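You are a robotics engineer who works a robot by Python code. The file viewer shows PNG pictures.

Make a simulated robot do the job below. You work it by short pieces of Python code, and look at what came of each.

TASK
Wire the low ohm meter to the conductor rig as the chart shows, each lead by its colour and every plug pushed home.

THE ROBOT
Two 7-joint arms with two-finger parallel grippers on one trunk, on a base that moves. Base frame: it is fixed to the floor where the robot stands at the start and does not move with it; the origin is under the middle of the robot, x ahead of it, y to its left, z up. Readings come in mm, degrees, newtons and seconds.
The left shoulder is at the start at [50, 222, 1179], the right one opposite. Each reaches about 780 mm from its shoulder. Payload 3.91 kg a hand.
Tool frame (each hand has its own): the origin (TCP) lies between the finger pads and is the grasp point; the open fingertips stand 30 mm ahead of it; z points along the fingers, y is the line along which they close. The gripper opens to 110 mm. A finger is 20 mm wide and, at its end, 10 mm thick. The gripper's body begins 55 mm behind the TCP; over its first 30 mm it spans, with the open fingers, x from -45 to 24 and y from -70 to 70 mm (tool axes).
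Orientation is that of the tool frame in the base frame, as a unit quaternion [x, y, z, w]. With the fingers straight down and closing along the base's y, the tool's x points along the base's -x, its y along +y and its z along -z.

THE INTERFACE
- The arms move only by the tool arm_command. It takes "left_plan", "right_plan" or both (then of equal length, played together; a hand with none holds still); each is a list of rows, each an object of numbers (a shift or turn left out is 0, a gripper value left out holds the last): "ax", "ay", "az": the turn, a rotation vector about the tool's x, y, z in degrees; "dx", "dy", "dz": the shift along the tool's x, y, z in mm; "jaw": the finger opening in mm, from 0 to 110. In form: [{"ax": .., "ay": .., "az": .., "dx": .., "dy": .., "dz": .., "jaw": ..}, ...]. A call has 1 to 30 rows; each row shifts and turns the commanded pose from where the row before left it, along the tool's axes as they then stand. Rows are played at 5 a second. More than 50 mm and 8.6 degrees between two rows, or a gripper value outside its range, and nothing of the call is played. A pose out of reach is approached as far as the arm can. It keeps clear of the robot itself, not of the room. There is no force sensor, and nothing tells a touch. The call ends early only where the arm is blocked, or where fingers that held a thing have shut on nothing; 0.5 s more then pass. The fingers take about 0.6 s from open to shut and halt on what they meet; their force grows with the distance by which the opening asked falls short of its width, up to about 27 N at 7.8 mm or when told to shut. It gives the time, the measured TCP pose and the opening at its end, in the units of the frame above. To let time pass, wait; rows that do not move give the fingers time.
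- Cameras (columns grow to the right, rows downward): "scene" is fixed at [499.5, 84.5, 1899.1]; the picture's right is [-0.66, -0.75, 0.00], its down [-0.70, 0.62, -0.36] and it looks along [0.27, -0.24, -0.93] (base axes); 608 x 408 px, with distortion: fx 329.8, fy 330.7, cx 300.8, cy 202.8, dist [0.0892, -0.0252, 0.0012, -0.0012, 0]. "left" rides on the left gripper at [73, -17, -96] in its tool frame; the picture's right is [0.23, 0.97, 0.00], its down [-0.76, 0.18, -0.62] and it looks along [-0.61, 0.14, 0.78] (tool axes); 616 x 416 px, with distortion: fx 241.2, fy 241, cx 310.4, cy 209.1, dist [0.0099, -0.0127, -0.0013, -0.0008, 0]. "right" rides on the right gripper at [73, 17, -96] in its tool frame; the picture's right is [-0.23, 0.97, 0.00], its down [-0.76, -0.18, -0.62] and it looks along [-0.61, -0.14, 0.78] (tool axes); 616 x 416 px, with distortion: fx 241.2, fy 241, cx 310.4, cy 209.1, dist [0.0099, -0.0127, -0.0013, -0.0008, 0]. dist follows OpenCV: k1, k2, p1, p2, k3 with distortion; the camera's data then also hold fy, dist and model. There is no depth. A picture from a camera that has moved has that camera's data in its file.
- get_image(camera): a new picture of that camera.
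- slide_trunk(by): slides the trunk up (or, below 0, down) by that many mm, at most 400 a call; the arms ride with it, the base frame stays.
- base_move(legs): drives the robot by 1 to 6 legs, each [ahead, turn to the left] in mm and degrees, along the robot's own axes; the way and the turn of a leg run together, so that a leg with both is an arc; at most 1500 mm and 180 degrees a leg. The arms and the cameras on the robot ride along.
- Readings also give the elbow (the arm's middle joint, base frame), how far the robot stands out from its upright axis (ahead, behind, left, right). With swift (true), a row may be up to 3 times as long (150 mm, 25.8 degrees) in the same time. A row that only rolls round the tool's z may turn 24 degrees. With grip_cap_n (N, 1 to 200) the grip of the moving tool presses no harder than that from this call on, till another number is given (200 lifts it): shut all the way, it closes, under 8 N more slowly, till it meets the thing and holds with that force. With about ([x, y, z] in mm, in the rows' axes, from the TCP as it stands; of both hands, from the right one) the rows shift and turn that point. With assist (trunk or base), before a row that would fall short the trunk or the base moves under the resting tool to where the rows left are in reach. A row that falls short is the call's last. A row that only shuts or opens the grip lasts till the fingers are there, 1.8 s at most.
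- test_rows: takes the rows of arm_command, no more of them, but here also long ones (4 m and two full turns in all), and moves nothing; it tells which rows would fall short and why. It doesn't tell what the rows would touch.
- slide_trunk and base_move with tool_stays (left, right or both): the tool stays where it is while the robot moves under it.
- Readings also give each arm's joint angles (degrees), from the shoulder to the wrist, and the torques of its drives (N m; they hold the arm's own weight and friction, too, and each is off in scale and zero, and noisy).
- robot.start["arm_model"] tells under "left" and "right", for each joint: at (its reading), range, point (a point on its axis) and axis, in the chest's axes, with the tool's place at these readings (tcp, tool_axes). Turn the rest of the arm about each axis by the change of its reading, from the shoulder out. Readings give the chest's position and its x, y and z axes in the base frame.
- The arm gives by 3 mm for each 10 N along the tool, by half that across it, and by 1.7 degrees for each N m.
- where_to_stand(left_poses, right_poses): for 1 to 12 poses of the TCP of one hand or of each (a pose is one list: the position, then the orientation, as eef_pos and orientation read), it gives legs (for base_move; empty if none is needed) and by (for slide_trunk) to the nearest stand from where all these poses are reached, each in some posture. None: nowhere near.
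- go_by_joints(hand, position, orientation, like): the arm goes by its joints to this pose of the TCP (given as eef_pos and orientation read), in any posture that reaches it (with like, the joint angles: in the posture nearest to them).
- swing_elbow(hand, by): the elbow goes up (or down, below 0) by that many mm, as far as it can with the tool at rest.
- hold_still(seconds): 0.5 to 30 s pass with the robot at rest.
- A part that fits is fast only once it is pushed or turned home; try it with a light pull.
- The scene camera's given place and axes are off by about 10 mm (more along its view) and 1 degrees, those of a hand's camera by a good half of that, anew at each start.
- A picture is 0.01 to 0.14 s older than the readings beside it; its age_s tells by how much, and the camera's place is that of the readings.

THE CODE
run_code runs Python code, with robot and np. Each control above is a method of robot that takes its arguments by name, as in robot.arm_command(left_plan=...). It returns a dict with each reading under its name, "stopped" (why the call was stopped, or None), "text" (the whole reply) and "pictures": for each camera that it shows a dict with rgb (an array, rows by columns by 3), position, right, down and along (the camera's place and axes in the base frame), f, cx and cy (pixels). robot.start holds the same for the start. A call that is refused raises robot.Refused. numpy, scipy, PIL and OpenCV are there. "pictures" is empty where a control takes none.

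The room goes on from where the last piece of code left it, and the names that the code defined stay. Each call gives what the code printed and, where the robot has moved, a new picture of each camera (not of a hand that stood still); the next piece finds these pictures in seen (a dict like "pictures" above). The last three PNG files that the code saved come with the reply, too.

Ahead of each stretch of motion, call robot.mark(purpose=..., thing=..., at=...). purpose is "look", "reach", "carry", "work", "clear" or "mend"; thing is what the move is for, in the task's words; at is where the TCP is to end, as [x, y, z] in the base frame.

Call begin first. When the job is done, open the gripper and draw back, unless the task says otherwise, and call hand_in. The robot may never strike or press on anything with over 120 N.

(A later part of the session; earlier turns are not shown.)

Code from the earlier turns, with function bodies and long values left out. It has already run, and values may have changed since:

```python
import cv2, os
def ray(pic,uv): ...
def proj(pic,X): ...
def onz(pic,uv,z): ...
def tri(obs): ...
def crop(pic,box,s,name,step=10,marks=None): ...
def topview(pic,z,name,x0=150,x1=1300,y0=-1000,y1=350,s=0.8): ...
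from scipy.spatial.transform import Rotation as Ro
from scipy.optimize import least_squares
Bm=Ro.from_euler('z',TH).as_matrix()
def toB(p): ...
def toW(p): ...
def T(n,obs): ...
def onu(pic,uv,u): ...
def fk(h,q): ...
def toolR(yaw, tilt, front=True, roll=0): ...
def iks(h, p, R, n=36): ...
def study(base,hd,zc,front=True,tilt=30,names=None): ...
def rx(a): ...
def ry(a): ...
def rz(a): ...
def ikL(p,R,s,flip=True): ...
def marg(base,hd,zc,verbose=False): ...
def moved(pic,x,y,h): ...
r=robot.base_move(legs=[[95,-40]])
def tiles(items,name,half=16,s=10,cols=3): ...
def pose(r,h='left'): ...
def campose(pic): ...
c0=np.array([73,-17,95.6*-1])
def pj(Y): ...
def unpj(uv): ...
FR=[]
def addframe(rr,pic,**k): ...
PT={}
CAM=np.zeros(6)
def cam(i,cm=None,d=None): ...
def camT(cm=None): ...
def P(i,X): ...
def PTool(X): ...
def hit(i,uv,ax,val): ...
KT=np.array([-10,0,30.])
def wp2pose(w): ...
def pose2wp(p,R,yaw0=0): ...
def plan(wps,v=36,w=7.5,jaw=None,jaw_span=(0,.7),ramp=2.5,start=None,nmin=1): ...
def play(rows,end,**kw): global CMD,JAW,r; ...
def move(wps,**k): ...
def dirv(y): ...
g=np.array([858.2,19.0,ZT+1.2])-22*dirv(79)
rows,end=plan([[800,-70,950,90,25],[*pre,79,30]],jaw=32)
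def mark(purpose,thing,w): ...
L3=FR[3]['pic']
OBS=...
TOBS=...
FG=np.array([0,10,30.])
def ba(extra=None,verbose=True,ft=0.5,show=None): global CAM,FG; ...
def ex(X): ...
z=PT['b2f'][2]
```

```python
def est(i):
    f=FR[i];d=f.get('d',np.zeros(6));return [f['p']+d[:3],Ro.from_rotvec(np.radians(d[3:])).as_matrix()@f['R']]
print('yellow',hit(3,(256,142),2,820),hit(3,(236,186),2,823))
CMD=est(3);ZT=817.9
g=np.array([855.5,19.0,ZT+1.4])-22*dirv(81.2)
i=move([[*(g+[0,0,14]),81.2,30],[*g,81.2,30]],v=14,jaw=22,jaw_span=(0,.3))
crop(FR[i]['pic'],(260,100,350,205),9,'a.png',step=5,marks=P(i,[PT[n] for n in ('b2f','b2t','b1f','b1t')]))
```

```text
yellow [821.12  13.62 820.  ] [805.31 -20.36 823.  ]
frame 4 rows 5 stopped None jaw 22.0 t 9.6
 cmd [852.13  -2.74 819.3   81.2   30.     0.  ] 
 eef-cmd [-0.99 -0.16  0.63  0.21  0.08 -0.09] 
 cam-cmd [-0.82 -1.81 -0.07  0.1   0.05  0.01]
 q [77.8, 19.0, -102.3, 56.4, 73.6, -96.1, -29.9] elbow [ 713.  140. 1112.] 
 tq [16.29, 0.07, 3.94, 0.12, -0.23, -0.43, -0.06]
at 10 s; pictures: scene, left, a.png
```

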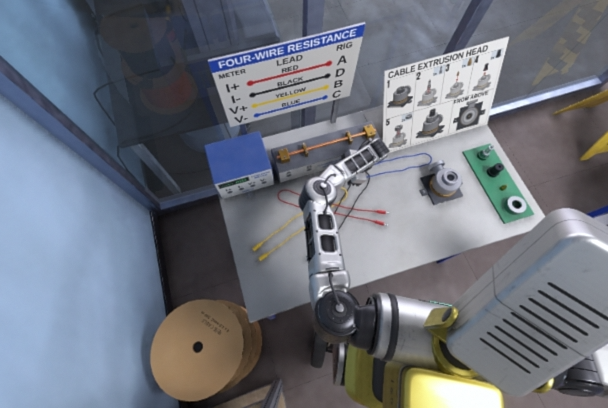

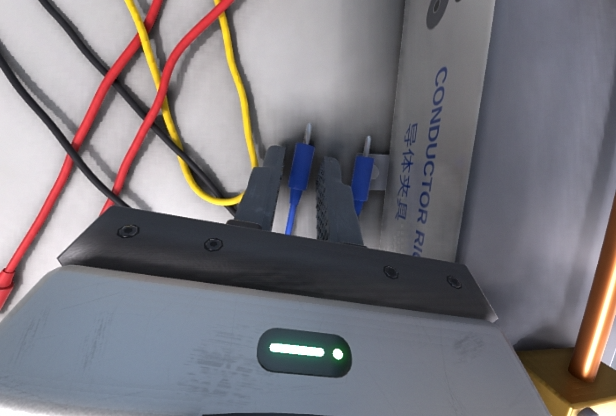

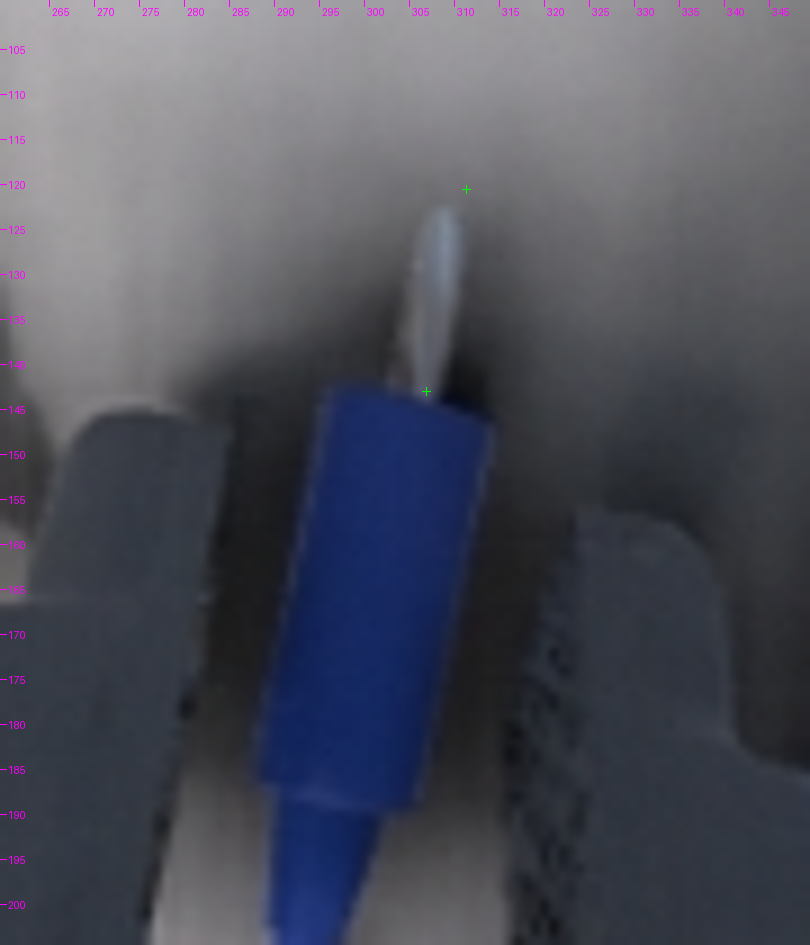

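```python
OBS+=[(4,'b2t',(308.9,122.2)),(4,'b2f',(305.1,143.9))]
i=play([dict(jaw=0)],CMD)
crop(FR[i]['pic'],(270,110,340,200),9,'a.png',step=5)
if 7<r['left_gripper_width']<13:
    mark('carry','blue lead plug to meter V-',[878,253,851,0,30])
    i=move([[848,5,862,80,30],[780,110,875,35,30],[812,222,858,5,30]])
    crop(FR[i]['pic'],(270,110,340,200),9,'b.png',step=5)
```

```text
frame 5 rows 1 stopped None jaw 10.3 t 10.1
 cmd [852.13  -2.74 819.3   81.2   30.     0.  ] 
 eef-cmd [-1.04 -0.3   0.63  0.21  0.08 -0.09] 
 cam-cmd [-0.88 -1.95 -0.07  0.09  0.05  0.02]
 q [77.8, 19.0, -102.3, 56.4, 73.6, -96.1, -29.9] elbow [ 713.  140. 1112.] 
 tq [16.65, 0.46, 4.35, -0.26, -0.2, -0.52, -0.1]
frame 6 rows 13 stopped None jaw 10.3 t 13.2
 cmd [812. 222. 858.   5.  30.   0.] 
 eef-cmd [-1.27 -0.52  1.57  0.04  0.43  0.03] 
 cam-cmd [-1.28 -0.02  0.27 -0.03  0.43 -0.06]
 q [89.6, 88.0, -117.5, 124.2, 40.1, -61.8, -92.7] elbow [ 589.  449. 1169.] 
 tq [5.49, 1.54, 5.23, 0.51, -0.5, 0.09, -0.05]
at 13 s; pictures: scene, left, a.png, b.png
```

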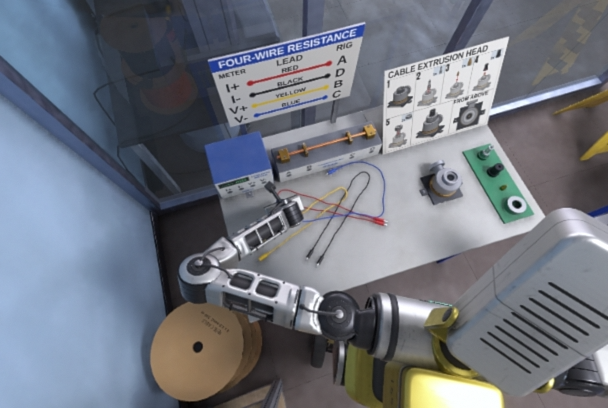

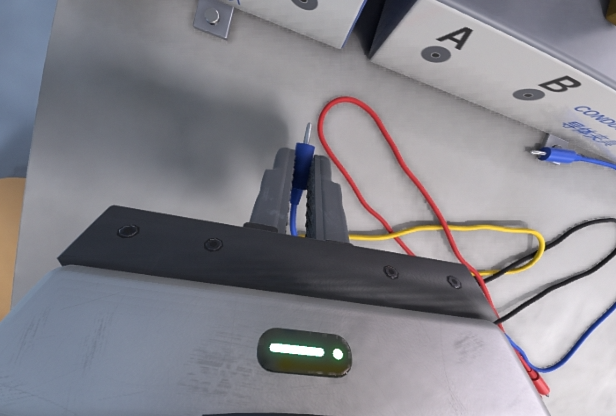

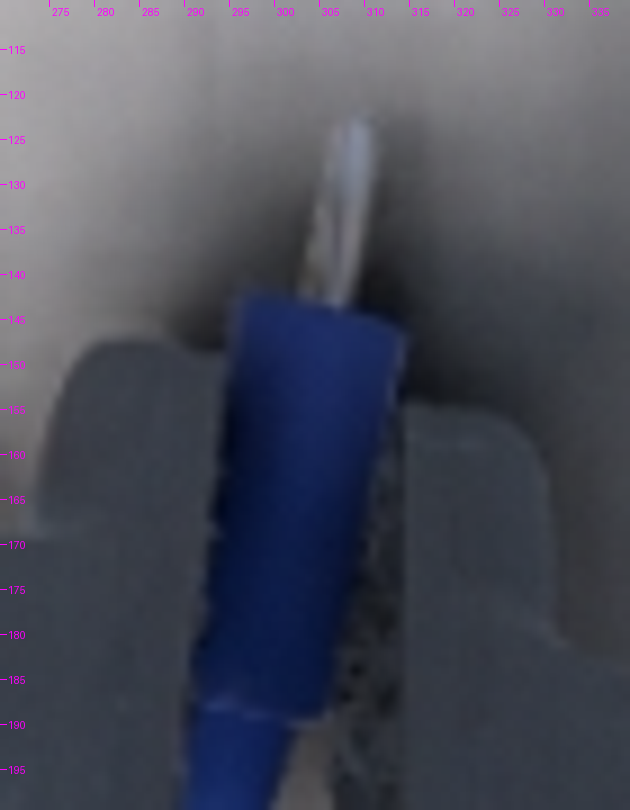

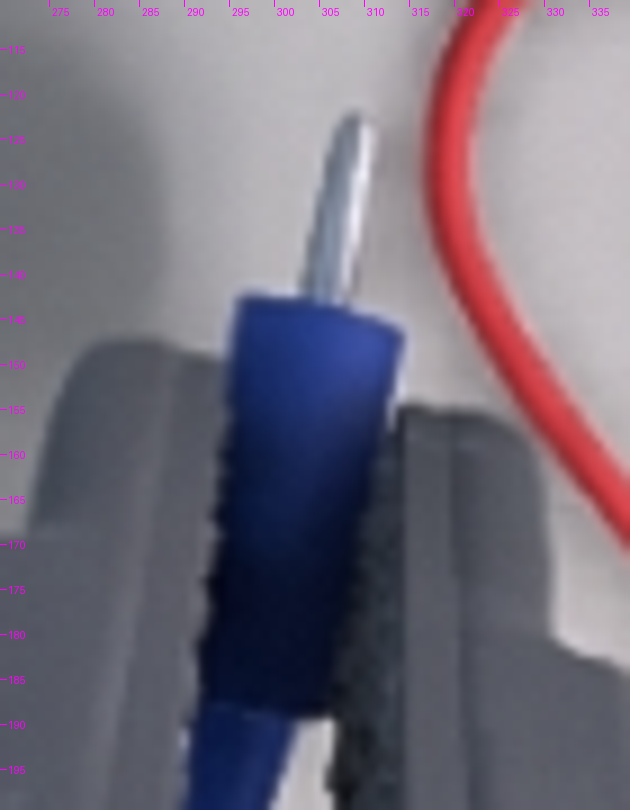

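```python
def ring(i,uv,rad=9.5,ret=False):
    # fit the socket's grey disc: rectify the panel plane and find the disc's edge
    X=hit(i,uv,0,UP);img=FR[i]['pic']['rgb'].astype(np.float32).mean(2);th=np.linspace(0,2*np.pi,72,endpoint=False)
    for it in range(4):
        rs=np.linspace(rad-3.5,rad+3.5,57);G=X+np.stack([0*np.outer(th,rs),np.outer(np.cos(th),rs),np.outer(np.sin(th),rs)],-1)
        q=P(i,G.reshape(-1,3)).reshape(72,57,2).astype(np.float32);I=cv2.remap(img,q[...,0],q[...,1],cv2.INTER_CUBIC)
        lo=I[:,:8].mean(1);hi=I[:,-8:].mean(1);ok=(q[...,1].min(1)>0)&(hi-lo>0.6*np.percentile(hi-lo,70))
        e=rs[0]+np.clip((hi[:,None]-I)/(hi-lo+1e-6)[:,None],0,1).mean(1)*7
        s=least_squares(lambda x:np.hypot(e*np.cos(th)-x[0],e*np.sin(th)-x[1])[ok]-x[2],[0,0,rad],loss='cauchy',f_scale=.2)
        X=X+[0,s.x[0],s.x[1]];rad=s.x[2]
    uv=P(i,X)[0];print('ring',uv,X,'r',round(rad,2),'n',ok.sum(),'mad',np.median(np.abs(s.fun)).round(2));return tuple(uv)
UP=914
a6=ring(6,(436,54));b6=ring(6,(529,94));v6=ring(6,(304,2));b3=ring(3,(398.3,20.3));b2_=ring(2,(529,216.7));a2=ring(2,(588.6,206.1));d1=ring(1,(16.6,200.3))
L6=FR[6]['pic']
tiles([(L6,a6,[a6]),(L6,b6,[b6,P(6,PT['B'])[0]]),(L6,(304,16),[v6]),(L6,(340,47)),(L6,(370,58)),(L6,(545,390),P(6,[PT['r1t'],PT['r1f']])),(L6,(538,152),P(6,[PT['b1t'],PT['b1f']])),(L6,(213,22))],'a.png',half=18,s=9)
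```

```text
ring [434.53  54.5 ] [914.   158.1  857.29] r 9.19 n 72 mad 0.06
ring [527.56  94.48] [914.    81.75 857.09] r 9.13 n 72 mad 0.07
ring [302.14  -1.09] [914.   249.15 857.54] r 9.1 n 33 mad 0.03
ring [398.12  21.32] [914.    84.91 856.04] r 9.17 n 58 mad 0.06
ring [528.77 216.86] [914.    84.98 856.07] r 9.1 n 72 mad 0.09
ring [588.61 206.39] [914.   160.2  856.47] r 9.05 n 72 mad 0.13
ring [ 17.   200.56] [ 914.   -153.39  854.75] r 9.03 n 72 mad 0.12
at 13 s; pictures: a.png
```

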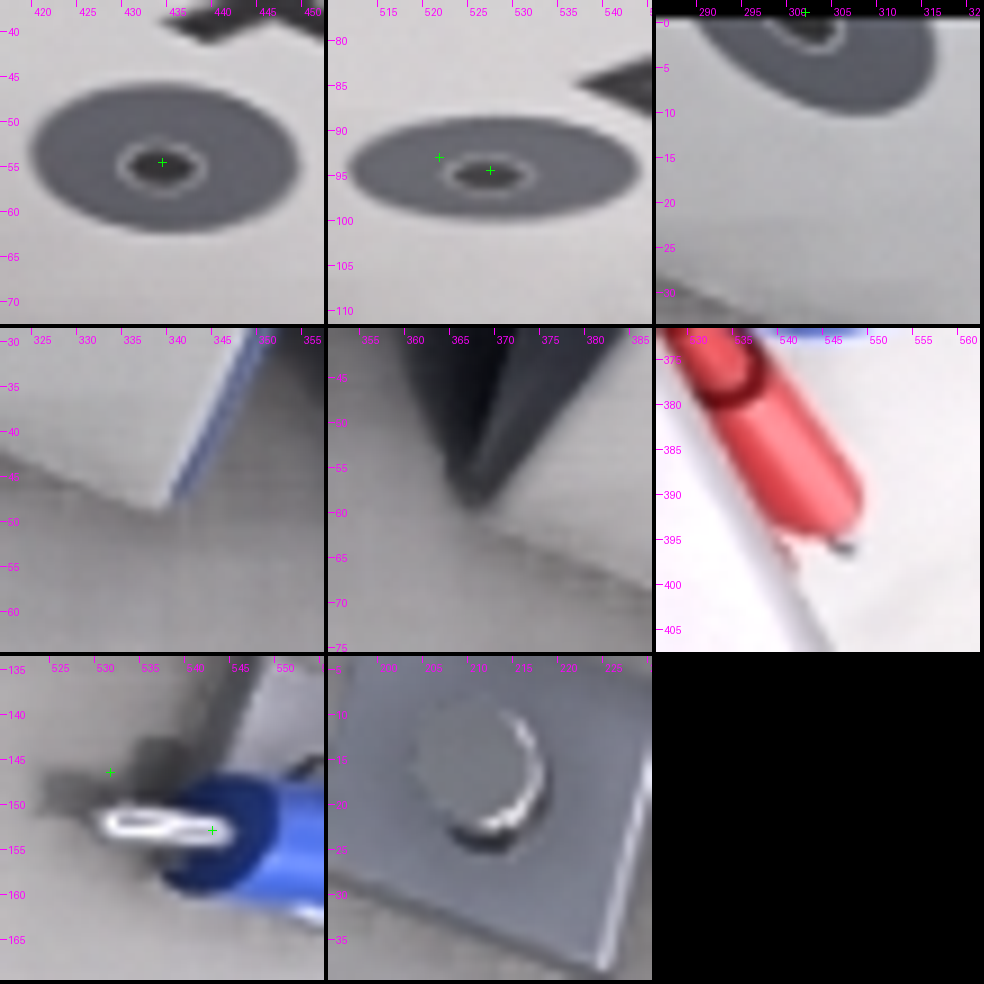

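```python
OBS=[o for o in OBS if not (o[1]=='B' or (o[0],o[1])==(1,'D'))]
OBS+=[(6,'A',a6),(6,'B',b6),(6,'V-',v6),(3,'B',b3),(2,'B',b2_),(2,'A',a2),(1,'D',d1),(2,'rigbl',(590.5,186.3)),(6,'rigbl',(367.5,61))]
TOBS+=[((1,-1,11),(285.5,147)),((1,1,11),(323,155.7)),((1,1,5.15),(313.6,154.2))]
def ex(X):
    zt=X['rigbr'][2]
    return [(X[n][2]-zt-6)/.4 for n in ('k1f','k2f','r1f','b2f','k1t','k2t','r1t','b2t')]+[(X['corner'][2]-zt)/.5,(X['rigbl'][2]-zt)/1,(X['B'][2]-X['D'][2])/.1,(X['B'][2]-X['A'][2])/.1]
ba(ex)
for k in range(len(FR)): print(k,(FR[k]['p2']-FR[k]['p1']),(FR[k]['p2']-FR[k]['p1'])@FR[k]['R'])
for k in (4,6): print(k,pose2wp(*est(k))-pose2wp(*FR[k]['cmd']))
print(hit(6,v6,0,PT['A'][0]),hit(6,(339.5,49.2),2,PT['rigbl'][2]),hit(6,(322,42.5),2,PT['rigbl'][2]),hit(6,(286,28),2,PT['rigbl'][2]))
def fkpose(rr):
    p,R,_=fk('left',rr['left_joint angles']);A=np.array(rr['chest axes']).T
    return toB(A@p+rr['chest position']),Ro.from_matrix(Bm.T@A@R).as_matrix()
for k in range(2,len(FR)): print(k,FR[k]['r']['chest position'],pose2wp(*fkpose(FR[k]['r']))-pose2wp(*est(k)))
```

```text
cam [  1.62   6.64 -12.04  -0.36  -0.34  -0.33] +- [0.55 0.28 1.03 0.15 0.09 0.09] fg [ 0.76  9.83 29.87] [0.17 0.13 0.81] rms 0.15 cost 29.0 dof 54
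tool res 0.6
A [913.03 158.77 857.84] [0.6  0.62 1.1 ]
B [912.74  83.42 857.84] [0.55 0.58 1.1 ]
D [ 911.08 -152.17  857.83] [1.01 0.72 1.1 ]
b1f [894.34  13.06 824.25] [0.67 0.59 1.52]
b1t [895.93  26.54 824.2 ] [0.68 0.62 1.54]
b2f [854.96  18.49 825.02] [0.49 0.52 1.18]
b2t [856.82  31.87 825.06] [0.49 0.52 1.19]
corner [494.12 411.49 818.9 ] [0.81 1.21 1.23]
k1f [623.78 183.2  825.  ] [0.68 0.62 1.2 ]
k1t [615.91 193.98 824.96] [0.67 0.63 1.2 ]
k2f [595.02 158.44 825.05] [0.62 0.58 1.2 ]
k2t [586.74 168.81 824.97] [0.62 0.59 1.2 ]
r1f [ 690.18 -122.22  824.98] [0.61 0.56 1.18]
r1t [ 684.96 -134.5   824.9 ] [0.61 0.59 1.19]
rigbl [914.15 192.29 818.59] [0.66 0.65 1.2 ]
rigbr [ 913.27 -187.06  818.99] [1.11 0.78 1.14]
d 2 [-0.26  0.47  0.28  0.03  0.    0.04]
d 3 [-0.24 -0.58 -0.29 -0.01  0.01 -0.01]
d 4 [ 0.63  0.34  0.2   0.   -0.   -0.01]
d 6 [-0.09  0.18 -0.64  0.03  0.01 -0.01]
0 [ 0.87  0.56 -0.27] [-1.02  0.16  0.27]
1 [ 1.24 -0.34 -1.36] [-1.14 -0.59  1.36]
2 [ 0.07 -1.44 -1.44] [-0.73 -1.24  1.44]
3 [-0.42 -0.29 -2.29] [-1.47 -0.34  1.8 ]
4 [ 0.22 -1.63 -0.7 ] [-1.72  0.46 -0.19]
5 [ 0.21 -1.64 -0.7 ] [-1.72  0.45 -0.19]
6 [-0.01  0.56 -1.3 ] [-0.62 -0.56  1.14]
4 [-0.27 -0.65  0.48  0.15  0.07 -0.04]
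6 [-1.36 -0.08  0.28 -0.01  0.42  0.01]
[913.03 249.17 858.37] [914.58 216.24 818.59] [914.46 230.56 818.59] [914.7  259.15 818.59]
2 [264.9, -88.1, 1178.5] [-0.33  0.63 -1.24  0.03  0.09  0.08]
3 [264.2, -88.1, 1178.3] [-0.49  0.43  0.25 -0.06 -0.01  0.06]
4 [264.3, -88.1, 1178.3] [-1.01  0.75  0.16  0.03  0.07 -0.08]
5 [264.3, -88.1, 1178.3] [-0.28  1.19  0.36  0.03  0.08 -0.09]
6 [265.3, -88.0, 1180.1] [0.69 0.66 1.   0.1  0.04 0.03]
at 13 s; pictures: none, as the robot has not moved
```

```python
def refresh():
    global c0,CAM
    uniq=[f for k,f in enumerate(FR) if k==0 or np.linalg.norm(f['p1']-FR[k-1]['p1'])>.5]
    new=np.mean([(campose(f['pic'])[0]-f['p1'])@f['R'] for f in uniq],0);CAM[:3]+=c0-new;c0=new
    ch=np.mean([f['r']['chest position'] for f in uniq[2:]],0)
    for k,f in enumerate(FR):
        f['p2']=campose(f['pic'])[0]-f['R']@c0
        f['p3']=fkpose(dict(f['r'],**({'chest position':ch} if k>=2 and np.linalg.norm(ch-f['r']['chest position'])<3.5 else {})))[0]
    b=np.mean([f['p3']-(f['p1']+f['p2'])/2 for f in uniq[2:]],0)
    for k,f in enumerate(FR):
        f['p']=(f['p1']+f['p2']+f['p3']-b)/3 if k>=2 else (f['p1']+f['p2'])/2;f['sp']=.45
    return c0,b
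print(refresh())
for f in FR[2:]: print(f['p1']-f['p'],f['p2']-f['p'],f['p']-f.get('cmd',[0])[0])
ba(ex,show=('A','B','D','b2f','b2t','rigbl'))
p4,R4=est(4);TIP=(PT['b2t']-p4)@R4;FRONT=(PT['b2f']-p4)@R4;print(TIP,FRONT)
ZS=PT['A'][2];Vm=hit(6,v6,2,ZS);print(Vm)
def wp_for(tipT,X,yaw=-0.2,tilt=30):
    R=toolR(yaw,tilt);return np.r_[np.array(X)+R@(KT-tipT),yaw,tilt]
CMD=est(6)
w=wp_for(TIP,Vm-[7,0,0]);print(w)
i=move([w-[25,0,0,0,0],w],v=22)
```

```text
(array([ 71.88, -17.35, -94.63]), array([-0.34,  0.54, -0.71]))
[0.38 0.27 0.37] [-0.38 -0.33 -0.1 ] [ 695.65 -178.15 1005.53]
[0.04 0.17 0.29] [ 0.07  0.28 -0.61] [0.2  1.52 0.23]
[-0.33  0.44 -0.64] [ 0.31 -0.77  0.06] [-0.69 -0.65  1.26]
[-0.36  0.41 -0.64] [ 0.27 -0.8   0.06] [-0.71 -0.75  1.26]
[-0.29 -0.16  0.26] [0.2  0.09 0.36] [-1.21 -0.4   1.26]
cam [  2.96   6.96 -13.09  -0.47  -0.35  -0.35] +- [0.53 0.25 0.93 0.13 0.07 0.08] fg [ 0.75  9.83 29.57] [0.17 0.13 0.73] rms 0.16 cost 32.3 dof 54
tool res 0.6
A [913.03 158.74 858.73] [0.46 0.47 0.95]
B [912.79  83.5  858.74] [0.41 0.45 0.94]
D [ 911.21 -152.04  858.73] [0.91 0.61 0.95]
b2f [855.03  18.56 825.67] [0.37 0.43 1.06]
b2t [856.89  31.96 825.71] [0.37 0.43 1.06]
rigbl [914.13 192.2  819.41] [0.53 0.49 1.04]
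d 2 [-0.1   0.24  0.2   0.04 -0.01  0.03]
d 3 [-0.29 -0.31 -0.21 -0.02  0.01 -0.  ]
d 4 [ 0.45  0.15  0.1   0.   -0.01 -0.01]
d 6 [-0.07  0.16 -0.35  0.03  0.01 -0.01]
[23.26 -0.36 43.43] [11.54 -0.19 36.68]
[913.35 249.07 858.73]
[870.83 248.83 853.72  -0.2   30.  ]
frame 7 rows 5 stopped None jaw 10.3 t 15.5
 cmd [870.83 248.83 853.72  -0.2   30.     0.  ] 
 eef-cmd [-1.39 -0.11 -3.52  0.2  -0.15  0.06] 
 cam-cmd [-1.71  0.73 -1.79  0.2  -0.28  0.03]
 q [89.1, 86.8, -115.4, 109.5, 49.8, -50.6, -110.4] elbow [ 597.  444. 1171.] 
 tq [6.21, 1.59, 5.96, 0.17, -0.47, 0.22, -0.06]
at 16 s; pictures: scene, left
```

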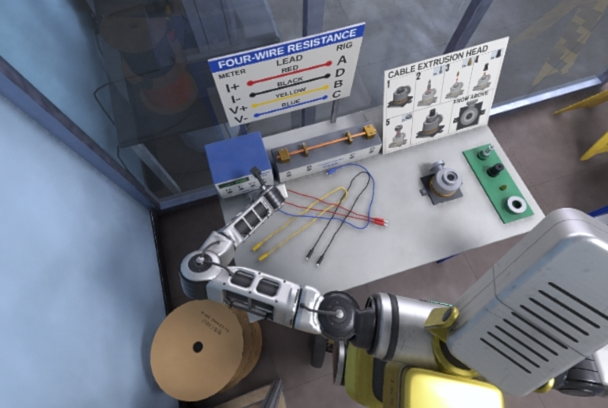

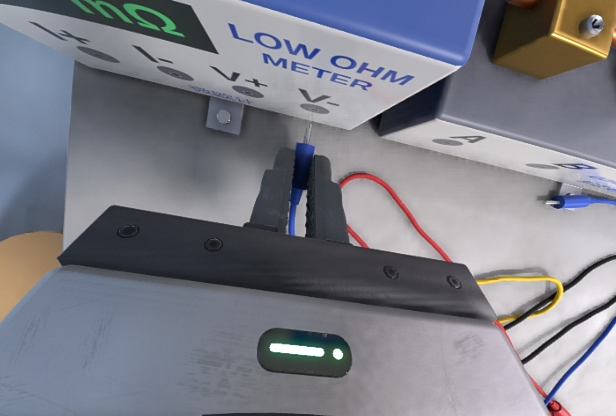

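```python
UP=913.2;refresh()
s7={n:ring(7,uv) for n,uv in {'I+':(97,54),'I-':(176,73),'V+':(247,91),'V-':(314,108),'A':(448,142),'B':(541,166)}.items()}
L7=FR[7]['pic']
crop(L7,(280,85,365,165),12,'a.png',step=5,marks=[s7['V-'],*PTool([TIP,FRONT])])
tiles([(L7,(350,128)),(L7,(382,135)),(L7,(224,120)),(L6,(213,24)),(L7,s7['A'],[s7['A'],P(7,PT['A'])[0]]),(L7,s7['B'],[s7['B'],P(7,PT['B'])[0]]),(L7,s7['I+'],[s7['I+']]),(L7,s7['I-'],[s7['I-']]),(L7,s7['V+'],[s7['V+']])],'b.png',half=22,s=8)
```

```text
ring [98.35 54.49] [913.2  369.1  858.16] r 8.98 n 72 mad 0.12
ring [175.37  73.31] [913.2  328.99 857.73] r 8.97 n 72 mad 0.09
ring [247.65  91.64] [913.2  288.68 857.12] r 9.03 n 72 mad 0.09
ring [314.26 108.51] [913.2  248.19 856.7 ] r 9.13 n 72 mad 0.09
ring [446.92 141.91] [913.2  156.12 855.5 ] r 9.22 n 72 mad 0.13
ring [541.43 165.97] [913.2   78.59 854.73] r 9.28 n 68 mad 0.13
at 16 s; pictures: a.png, b.png
```

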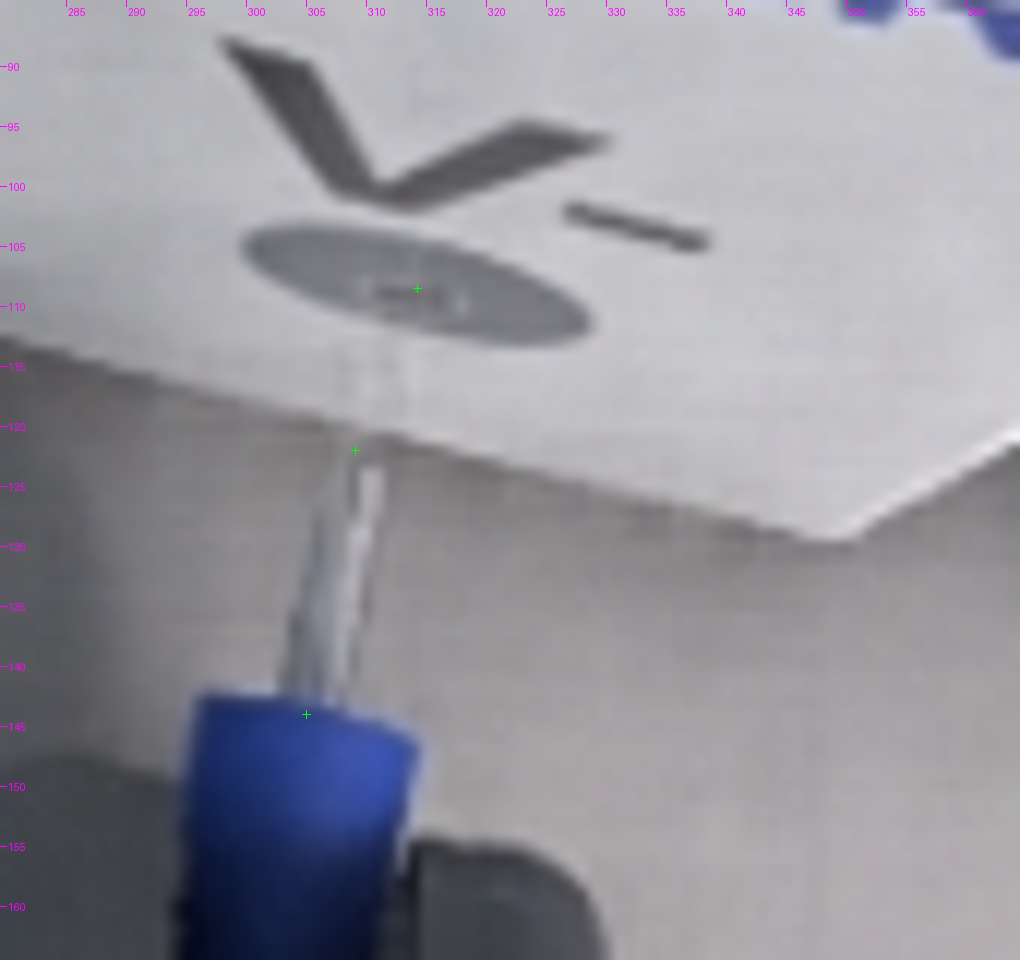

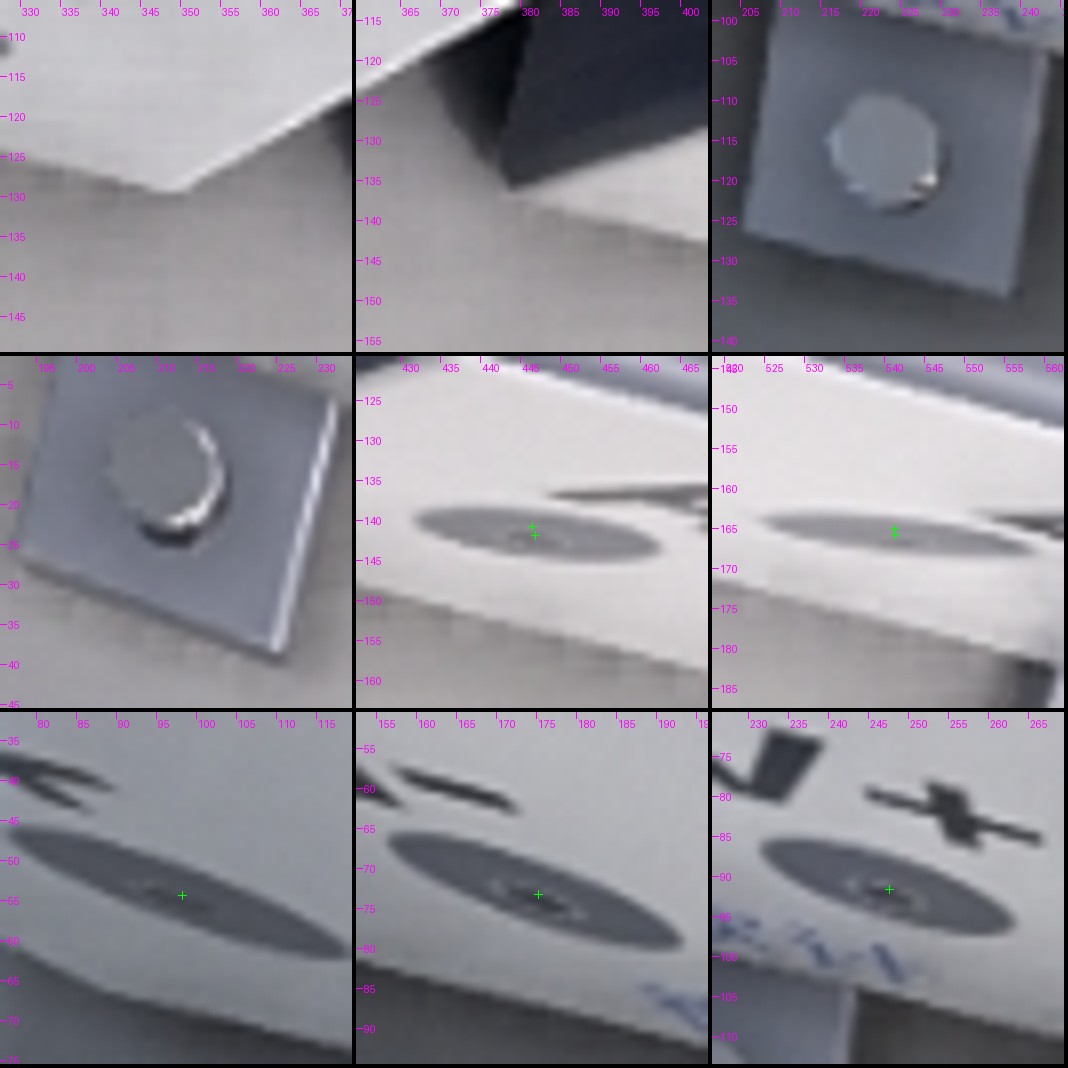

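```python
for n,uv in s7.items():
    OBS.append((7,n,uv))
    if n in('I+','I-','V+'): OBS.append((7,n,uv));PT[n]=hit(7,uv,2,858.5)
OBS+=[(7,'rigbl',(378.5,136.3)),(6,'mbr',(339.5,49.2)),(7,'mbr',(348.8,129.9)),(6,'tabr',(225.5,38.8)),(7,'tabr',(238.8,134.5)),(6,'tabl',(191.9,26)),(7,'tabl',(205.3,126.2))]
SK=('I+','I-','V+','V-','A','B','D')
def ex(X,sp=None):
    zt=X['rigbr'][2]
    o=[(X[n][2]-zt-6)/.4 for n in ('k1f','k2f','r1f','b2f','k1t','k2t','r1t','b2t')]+[(X['corner'][2]-zt)/.5,(X['rigbl'][2]-zt)/.7,(X['mbr'][2]-zt)/.7,(X['tabl'][2]-X['tabr'][2])/.2]
    o+=[(X[n][2]-X['A'][2])/.1 for n in SK]
    a,b=X['I+'],X['V-'];o+=list((X['I-']-(2*a+b)/3)/.05)+list((X['V+']-(a+2*b)/3)/.05)
    if sp: o.append((a[1]-b[1]-3*sp)/.1)
    return o
def offs(i,n):
    p,R=est(i);return PT[n]-(p+R@TIP)
for sp in (None,40):
    ba(lambda X:ex(X,sp),show=SK+('b2f','b2t','rigbl'))
    p4,R4=est(4);TIP=(PT['b2t']-p4)@R4;FRONT=(PT['b2f']-p4)@R4;print('TIP',TIP,'socket-tip',offs(7,'V-'))
for k in (4,6,7): print(k,pose2wp(*est(k))-pose2wp(*FR[k]['cmd']),FR[k]['r']['chest position'],FR[k]['p3']-FR[k]['p'])
```

```text
cam [  2.98   7.08 -12.86  -0.5   -0.36  -0.37] +- [0.52 0.24 0.89 0.12 0.07 0.07] fg [ 0.76  9.84 29.6 ] [0.16 0.13 0.68] rms 0.16 cost 42.4 dof 80
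tool res 0.6
A [912.77 158.51 858.74] [0.37 0.36 0.89]
B [912.6   83.38 858.76] [0.35 0.38 0.89]
D [ 911.31 -152.05  858.73] [0.89 0.58 0.9 ]
I+ [913.34 369.22 858.74] [0.53 0.62 0.89]
I- [913.24 329.03 858.74] [0.48 0.5  0.89]
V+ [913.13 288.84 858.74] [0.43 0.4  0.89]
V- [913.03 248.66 858.74] [0.41 0.36 0.89]
b2f [854.96  18.47 825.82] [0.36 0.39 1.01]
b2t [856.81  31.85 825.87] [0.36 0.39 1.01]
rigbl [913.82 191.6  819.78] [0.41 0.37 0.96]
d 3 [-0.37 -0.32 -0.25 -0.02  0.02  0.  ]
d 4 [ 0.37  0.11  0.09  0.   -0.01 -0.01]
d 6 [-0.2  -0.16 -0.49  0.01  0.03 -0.01]
d 7 [ 0.27  0.37  0.13  0.01 -0.01  0.01]
TIP [23.38 -0.41 43.14] socket-tip [ 7.91 -1.39  2.41]
cam [  3.07   6.97 -12.64  -0.54  -0.33  -0.36] +- [0.51 0.22 0.87 0.12 0.06 0.07] fg [ 0.77  9.85 29.79] [0.16 0.13 0.66] rms 0.16 cost 43.7 dof 81
tool res 0.6
A [912.71 158.61 858.85] [0.37 0.35 0.89]
B [912.57  83.49 858.85] [0.35 0.36 0.89]
D [ 911.21 -151.85  858.84] [0.89 0.56 0.89]
I+ [913.24 368.66 858.86] [0.53 0.38 0.89]
I- [913.14 328.66 858.86] [0.47 0.37 0.89]
V+ [913.04 288.64 858.85] [0.43 0.36 0.89]
V- [912.94 248.64 858.84] [0.4  0.36 0.89]
b2f [854.99  18.62 825.82] [0.36 0.36 1.01]
b2t [856.85  31.99 825.86] [0.36 0.37 1.01]
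rigbl [913.73 191.6  819.93] [0.4  0.37 0.95]
d 3 [-0.37 -0.23 -0.16 -0.02  0.01  0.01]
d 4 [ 0.4   0.17  0.1   0.   -0.01 -0.01]
d 6 [-0.17 -0.18 -0.51  0.    0.03 -0.02]
d 7 [ 0.2   0.27 -0.04 -0.02 -0.    0.01]
TIP [23.44 -0.41 43.19] socket-tip [ 7.81 -1.3   2.72]
4 [-0.23 -0.48  1.22  0.14  0.07 -0.04] [264.3, -88.1, 1178.3] [-0.26  0.98  0.26]
6 [-1.15 -0.66  0.65 -0.01  0.4  -0.01] [265.3, -88.0, 1180.1] [-0.18  0.77 -0.93]
7 [-1.28  0.69 -2.76  0.21 -0.21  0.03] [265.3, -87.9, 1180.1] [-0.15  1.12 -0.15]
at 16 s; pictures: none, as the robot has not moved
```

```python
rr=robot.get_image(camera='left');print(rr['text'])
def shift(a,b,box):
    A=a['rgb'].astype(np.float32).mean(2)[box[1]:box[3],box[0]:box[2]];B=b['rgb'].astype(np.float32).mean(2)[box[1]:box[3],box[0]:box[2]]
    return cv2.findTransformECC(A,B,np.eye(2,3,dtype=np.float32),cv2.MOTION_TRANSLATION)[1][:,2]
print(shift(L7,rr['pictures']['left'],(200,10,420,115)),shift(L7,seen['left'],(200,10,420,115)))
```

```text
taken
[-0. -0.] [0. 0.]
at 16 s; pictures: none, as the robot has not moved
```

```python
def nudge(d,n=2,dyaw=0,dtilt=0,**k):
    w=pose2wp(*CMD);w[:3]+=d;w[3]+=dyaw;w[4]+=dtilt;return move([w],nmin=n,**k)
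def autosock(i,names=None,quiet=True):
    import io,contextlib
    global UP
    out=[]
    for n in names or SK:
        uv=P(i,PT[n])[0]
        if 15<uv[0]<600 and 6<uv[1]<200:
            UP=PT[n][0];b=io.StringIO()
            with contextlib.redirect_stdout(b): q=ring(i,uv)
            t=b.getvalue().split();good=abs(float(t[-5])-9.05)<.3 and int(t[-3])>45 and float(t[-1])<.25
            if not quiet or not good: print(n,good,b.getvalue().strip())
            if good: OBS.append((i,n,q));out.append(n)
    return out
i=nudge([5.8,-1.3,2.6]);refresh();print(autosock(i))
ex40=lambda X:ex(X,40)
ba(ex40,show=('V-',));p4,R4=est(4);TIP=(PT['b2t']-p4)@R4;FRONT=(PT['b2f']-p4)@R4
print('socket-tip',offs(i,'V-'),'est-cmd',pose2wp(*est(i))-pose2wp(*CMD))
crop(FR[i]['pic'],(280,90,350,165),12,'a.png',step=5,marks=[P(i,PT['V-'])[0],*PTool([TIP,FRONT])])
```

```text
frame 8 rows 2 stopped None jaw 10.3 t 16.3
 cmd [876.63 247.53 856.32  -0.2   30.     0.  ] 
 eef-cmd [-1.84  1.71 -1.22  0.31 -0.14  0.04] 
 cam-cmd [-0.27  0.84 -2.44  0.17 -0.27  0.06]
 q [89.4, 86.1, -114.9, 108.5, 50.9, -50.8, -111.4] elbow [ 597.  443. 1176.] 
 tq [6.55, -0.27, 5.9, -0.12, -0.37, 0.23, -0.05]
['I+', 'I-', 'V+', 'V-', 'A', 'B']
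cam [  2.96   6.8  -12.84  -0.54  -0.31  -0.35] +- [0.51 0.21 0.86 0.12 0.06 0.07] fg [ 0.76  9.85 29.81] [0.16 0.13 0.65] rms 0.16 cost 45.4 dof 93
tool res 0.6
V- [912.97 248.66 859.  ] [0.37 0.3  0.87]
d 4 [ 0.44  0.2   0.11  0.01 -0.01 -0.01]
d 6 [-0.09 -0.2  -0.43  0.    0.03 -0.02]
d 7 [ 0.29  0.22  0.06 -0.01 -0.01  0.01]
d 8 [-0.24  0.02 -0.27 -0.04  0.01 -0.  ]
socket-tip [ 2.2  -0.33 -0.49] est-cmd [-1.45  1.03 -2.04  0.23 -0.22  0.01]
at 16 s; pictures: scene, left, a.png
```

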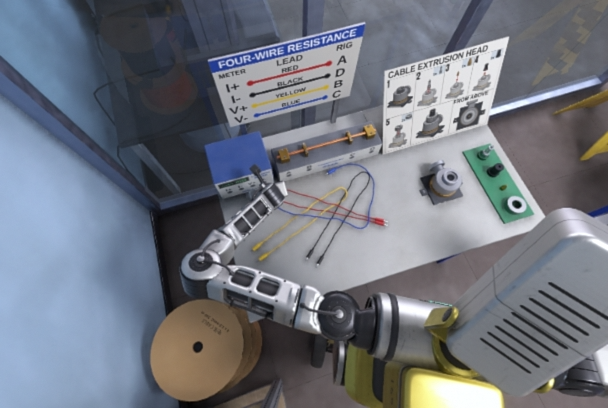

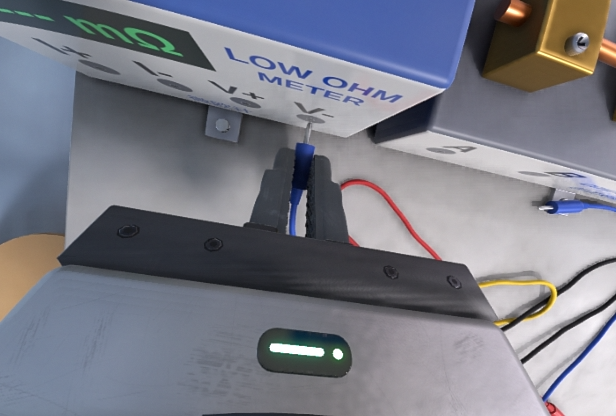

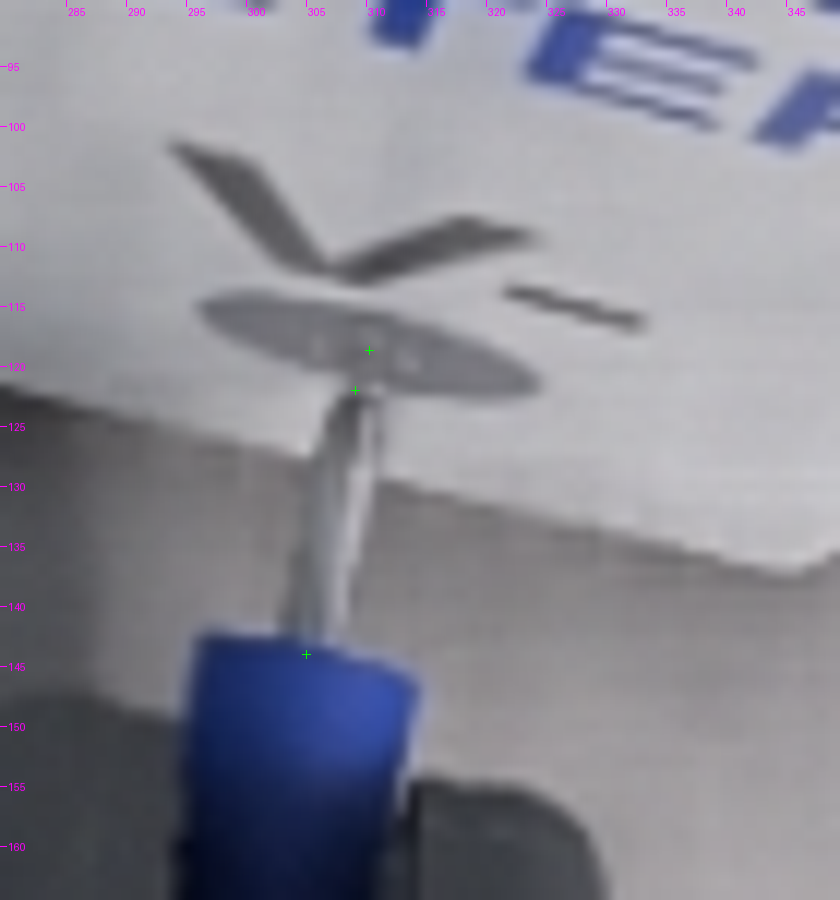

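```python
mark('work','push blue plug into meter V-',wp_for(FRONT,PT['V-']))
i=nudge([9,-0.3,-0.4],n=3);refresh();print(autosock(i))
ba(ex40,show=('V-',));p4,R4=est(4);TIP=(PT['b2t']-p4)@R4;FRONT=(PT['b2f']-p4)@R4
print('socket-tip',offs(i,'V-'),'est-cmd',pose2wp(*est(i))-pose2wp(*CMD))
crop(FR[i]['pic'],(280,90,350,195),10,'a.png',step=5,marks=[P(i,PT['V-'])[0],*PTool([TIP,FRONT])])
```

```text
frame 9 rows 3 stopped None jaw 10.3 t 17.2
 cmd [885.63 247.23 855.92  -0.2   30.     0.  ] 
 eef-cmd [-3.28  1.55 -1.16  0.34 -0.52  0.07] 
 cam-cmd [-2.86  0.16 -1.74  0.17 -0.53  0.11]
 q [89.3, 85.0, -114.6, 106.5, 52.4, -50.4, -112.6] elbow [ 604.  438. 1169.] 
 tq [8.09, 0.16, 7.06, -0.67, -0.83, 0.37, -0.13]
I- False ring [173.02  97.17] [913.18 326.67 863.26] r 8.56 n 71 mad 0.1
V+ False ring [243.22 114.01] [913.07 287.57 863.54] r 8.61 n 65 mad 0.11
B False ring [530.02 183.13] [912.55  86.72 861.94] r 8.09 n 72 mad 0.22
['I+', 'V-', 'A']
cam [  2.95   6.62 -12.97  -0.55  -0.3   -0.33] +- [0.51 0.21 0.85 0.12 0.06 0.07] fg [ 0.76  9.84 29.74] [0.16 0.13 0.64] rms 0.16 cost 49.2 dof 99
tool res 0.6
V- [913.   248.55 859.21] [0.35 0.27 0.86]
d 6 [ 0.03 -0.28 -0.37  0.    0.02 -0.02]
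d 7 [ 0.41  0.11  0.15 -0.   -0.01  0.  ]
d 8 [-0.12 -0.09 -0.19 -0.03  0.01 -0.01]
d 9 [-0.43  0.28 -0.32 -0.02  0.01  0.  ]
socket-tip [-4.7  -0.37 -0.01] est-cmd [-3.49  1.26 -1.83  0.26 -0.54  0.07]
at 17 s; pictures: scene, left, a.png
```

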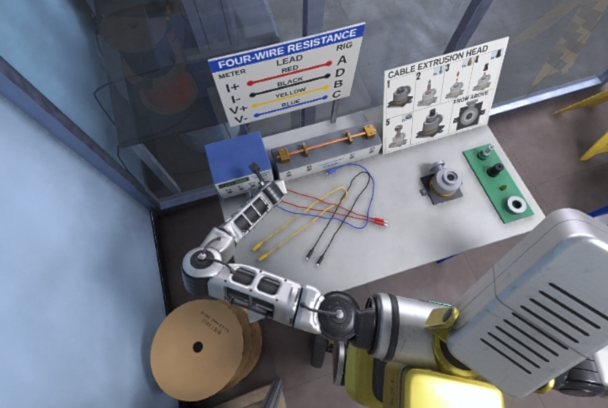

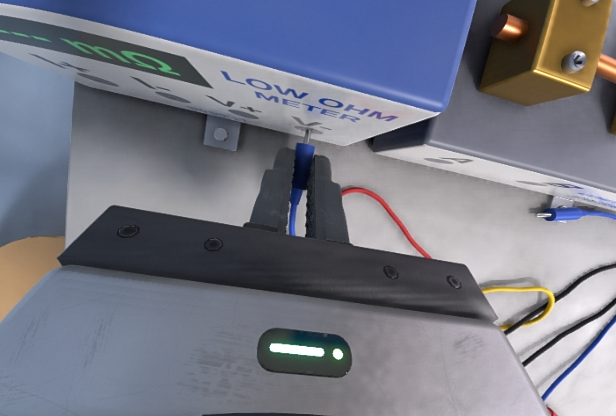

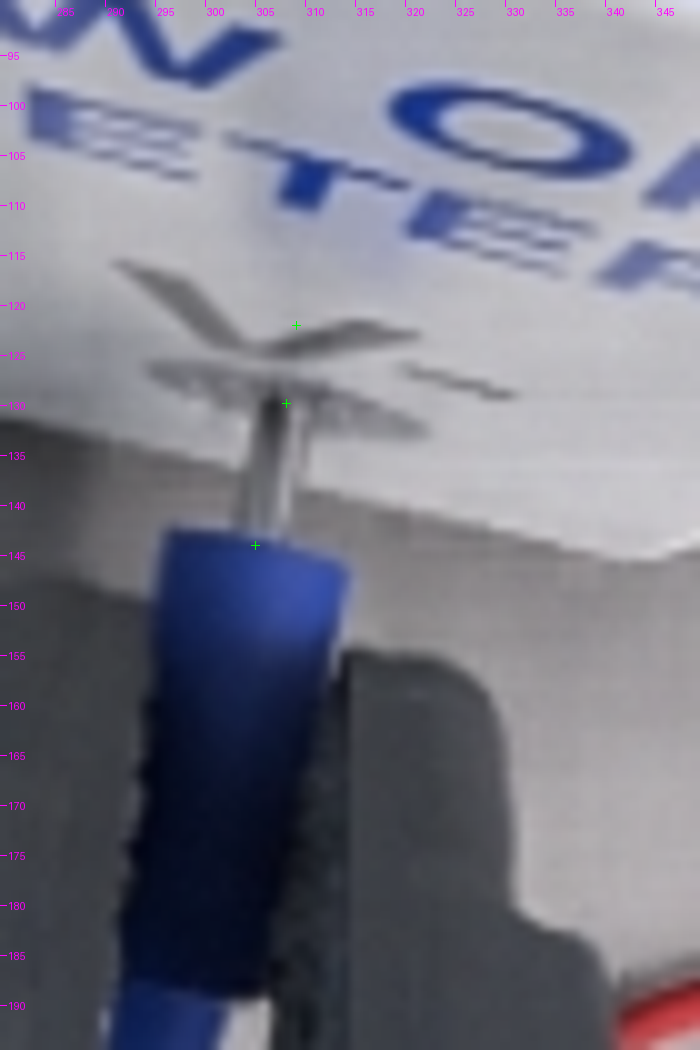

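```python
OBS=[o for o in OBS if o[0]!=9]
def force(i,j):
    # force of the hand on the world in frame i, against the free frame j
    rr=FR[i]['r'];q=np.array(rr['left_joint angles'],float);A=Bm.T@np.array(rr['chest axes']).T
    def pt(q): p,R,_=fk('left',q);return A@(p+R@FRONT)
    J=np.array([(pt(q+np.eye(7)[k]*.1)-pt(q))/np.radians(.1)/1000 for k in range(7)]);w=1/np.array([.4,.7,.25,.25,.09,.07,.05])
    return np.linalg.lstsq(J*w[:,None],(np.array(rr['left_joint torques'])-FR[j]['r']['left_joint torques'])*w,rcond=None)[0]
print(force(9,8))
i=nudge([13,-0.2,0],n=4);refresh()
print('socket-tip',offs(i,'V-'),'est-cmd',pose2wp(*est(i))-pose2wp(*CMD),'F',force(i,8))
crop(FR[i]['pic'],(270,110,350,200),10,'a.png',step=5,marks=[P(i,PT['V-'])[0],*PTool([TIP,FRONT])])
```

```text
[1.61 0.43 2.4 ]
frame 10 rows 4 stopped None jaw 10.3 t 18.2
 cmd [898.63 247.03 855.92  -0.2   30.     0.  ] 
 eef-cmd [-7.73  1.43 -3.22  0.56 -1.07  0.26] 
 cam-cmd [-8.11  1.15 -3.4   0.23 -1.2   0.19]
 q [89.2, 83.4, -114.2, 103.7, 54.7, -50.1, -114.5] elbow [ 611.  436. 1170.] 
 tq [11.07, -1.41, 9.22, -2.16, -1.91, 1.54, -0.14]
socket-tip [-13.8   -0.38   1.53] est-cmd [-7.44  1.4  -3.    0.39 -1.14  0.23] F [11.4  -1.68  0.94]
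at 18 s; pictures: scene, left, a.png
```

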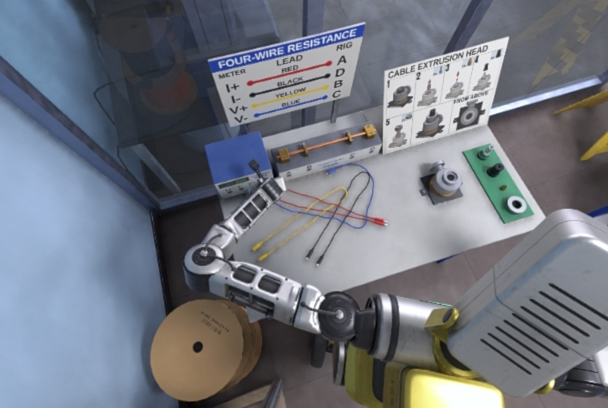

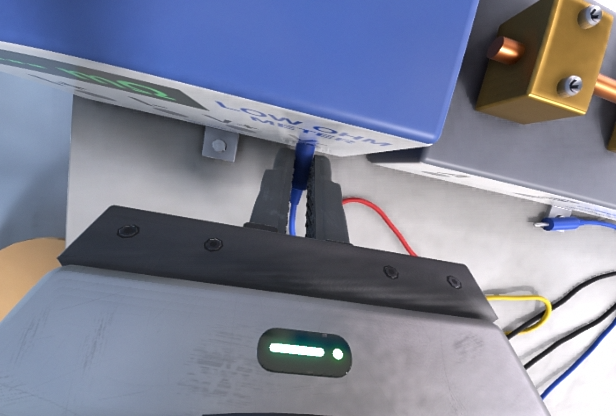

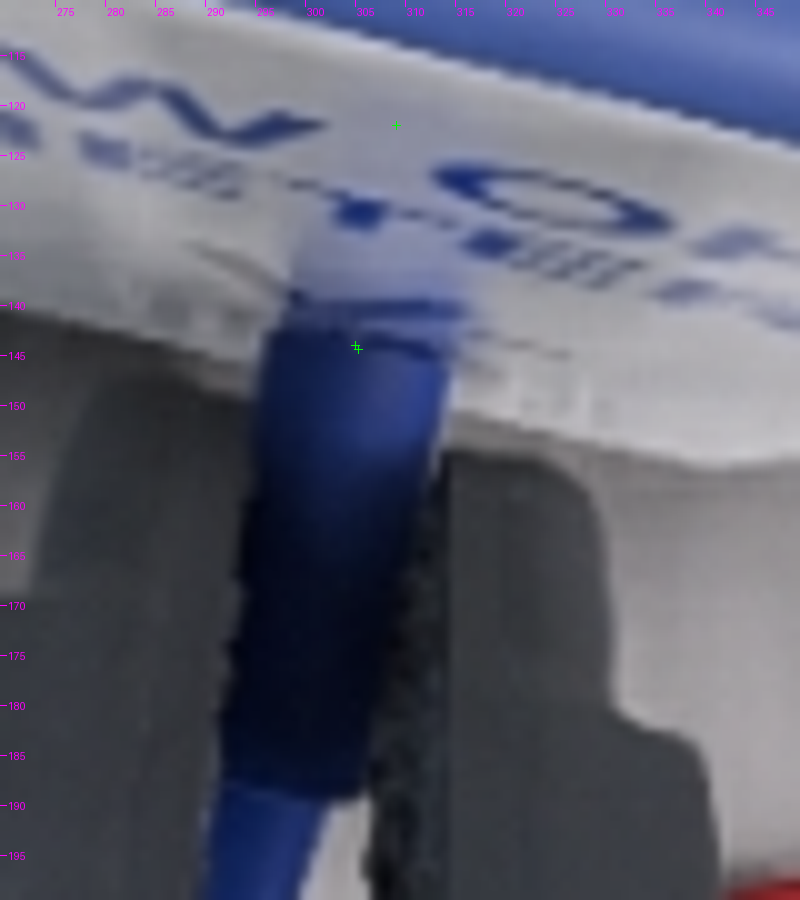

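```python
i=nudge([4,0,0],n=2)
print('F',force(i,8),'shift',shift(FR[10]['pic'],FR[i]['pic'],(320,146,368,165)),shift(FR[10]['pic'],FR[i]['pic'],(195,138,245,170)))
j=nudge([-12,0,0],n=3)
print('F',force(j,8),'shift',shift(FR[10]['pic'],FR[j]['pic'],(195,138,245,170)));refresh()
print(offs(i,'V-'),offs(j,'V-'))
tiles([(FR[k]['pic'],(305,160),[P(k,PT['V-'])[0]]) for k in (10,i,j)],'a.png',half=36,s=6)
```

```text
frame 11 rows 2 stopped None jaw 10.3 t 18.8
 cmd [902.63 247.03 855.92  -0.2   30.     0.  ] 
 eef-cmd [-11.75   1.37  -3.06   0.42  -1.52   0.2 ] 
 cam-cmd [-10.89   0.83  -2.59   0.28  -1.65   0.24]
 q [89.2, 83.1, -114.1, 103.2, 55.7, -50.2, -115.2] elbow [ 608.  433. 1170.] 
 tq [13.39, -1.57, 10.59, -3.19, -2.63, 1.85, -0.15]
F [14.96 -1.12  3.1 ] shift [0.61 0.57] [0.07 0.34]
frame 12 rows 3 stopped None jaw 10.3 t 19.7
 cmd [890.63 247.03 855.92  -0.2   30.     0.  ] 
 eef-cmd [ 0.38  1.43 -2.92  0.31 -0.14  0.04] 
 cam-cmd [ 0.93  0.72 -1.71  0.25 -0.2   0.1 ]
 q [88.8, 84.1, -114.0, 104.9, 52.8, -49.8, -113.1] elbow [ 607.  435. 1172.] 
 tq [7.13, 0.58, 6.56, 1.11, -0.03, 0.22, -0.06]
F [-4.85 -0.51  4.69] shift [-0.16  1.35]
[-14.46  -0.11   1.52] [-13.38   0.03   0.31]
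at 20 s; pictures: scene, a.png
```

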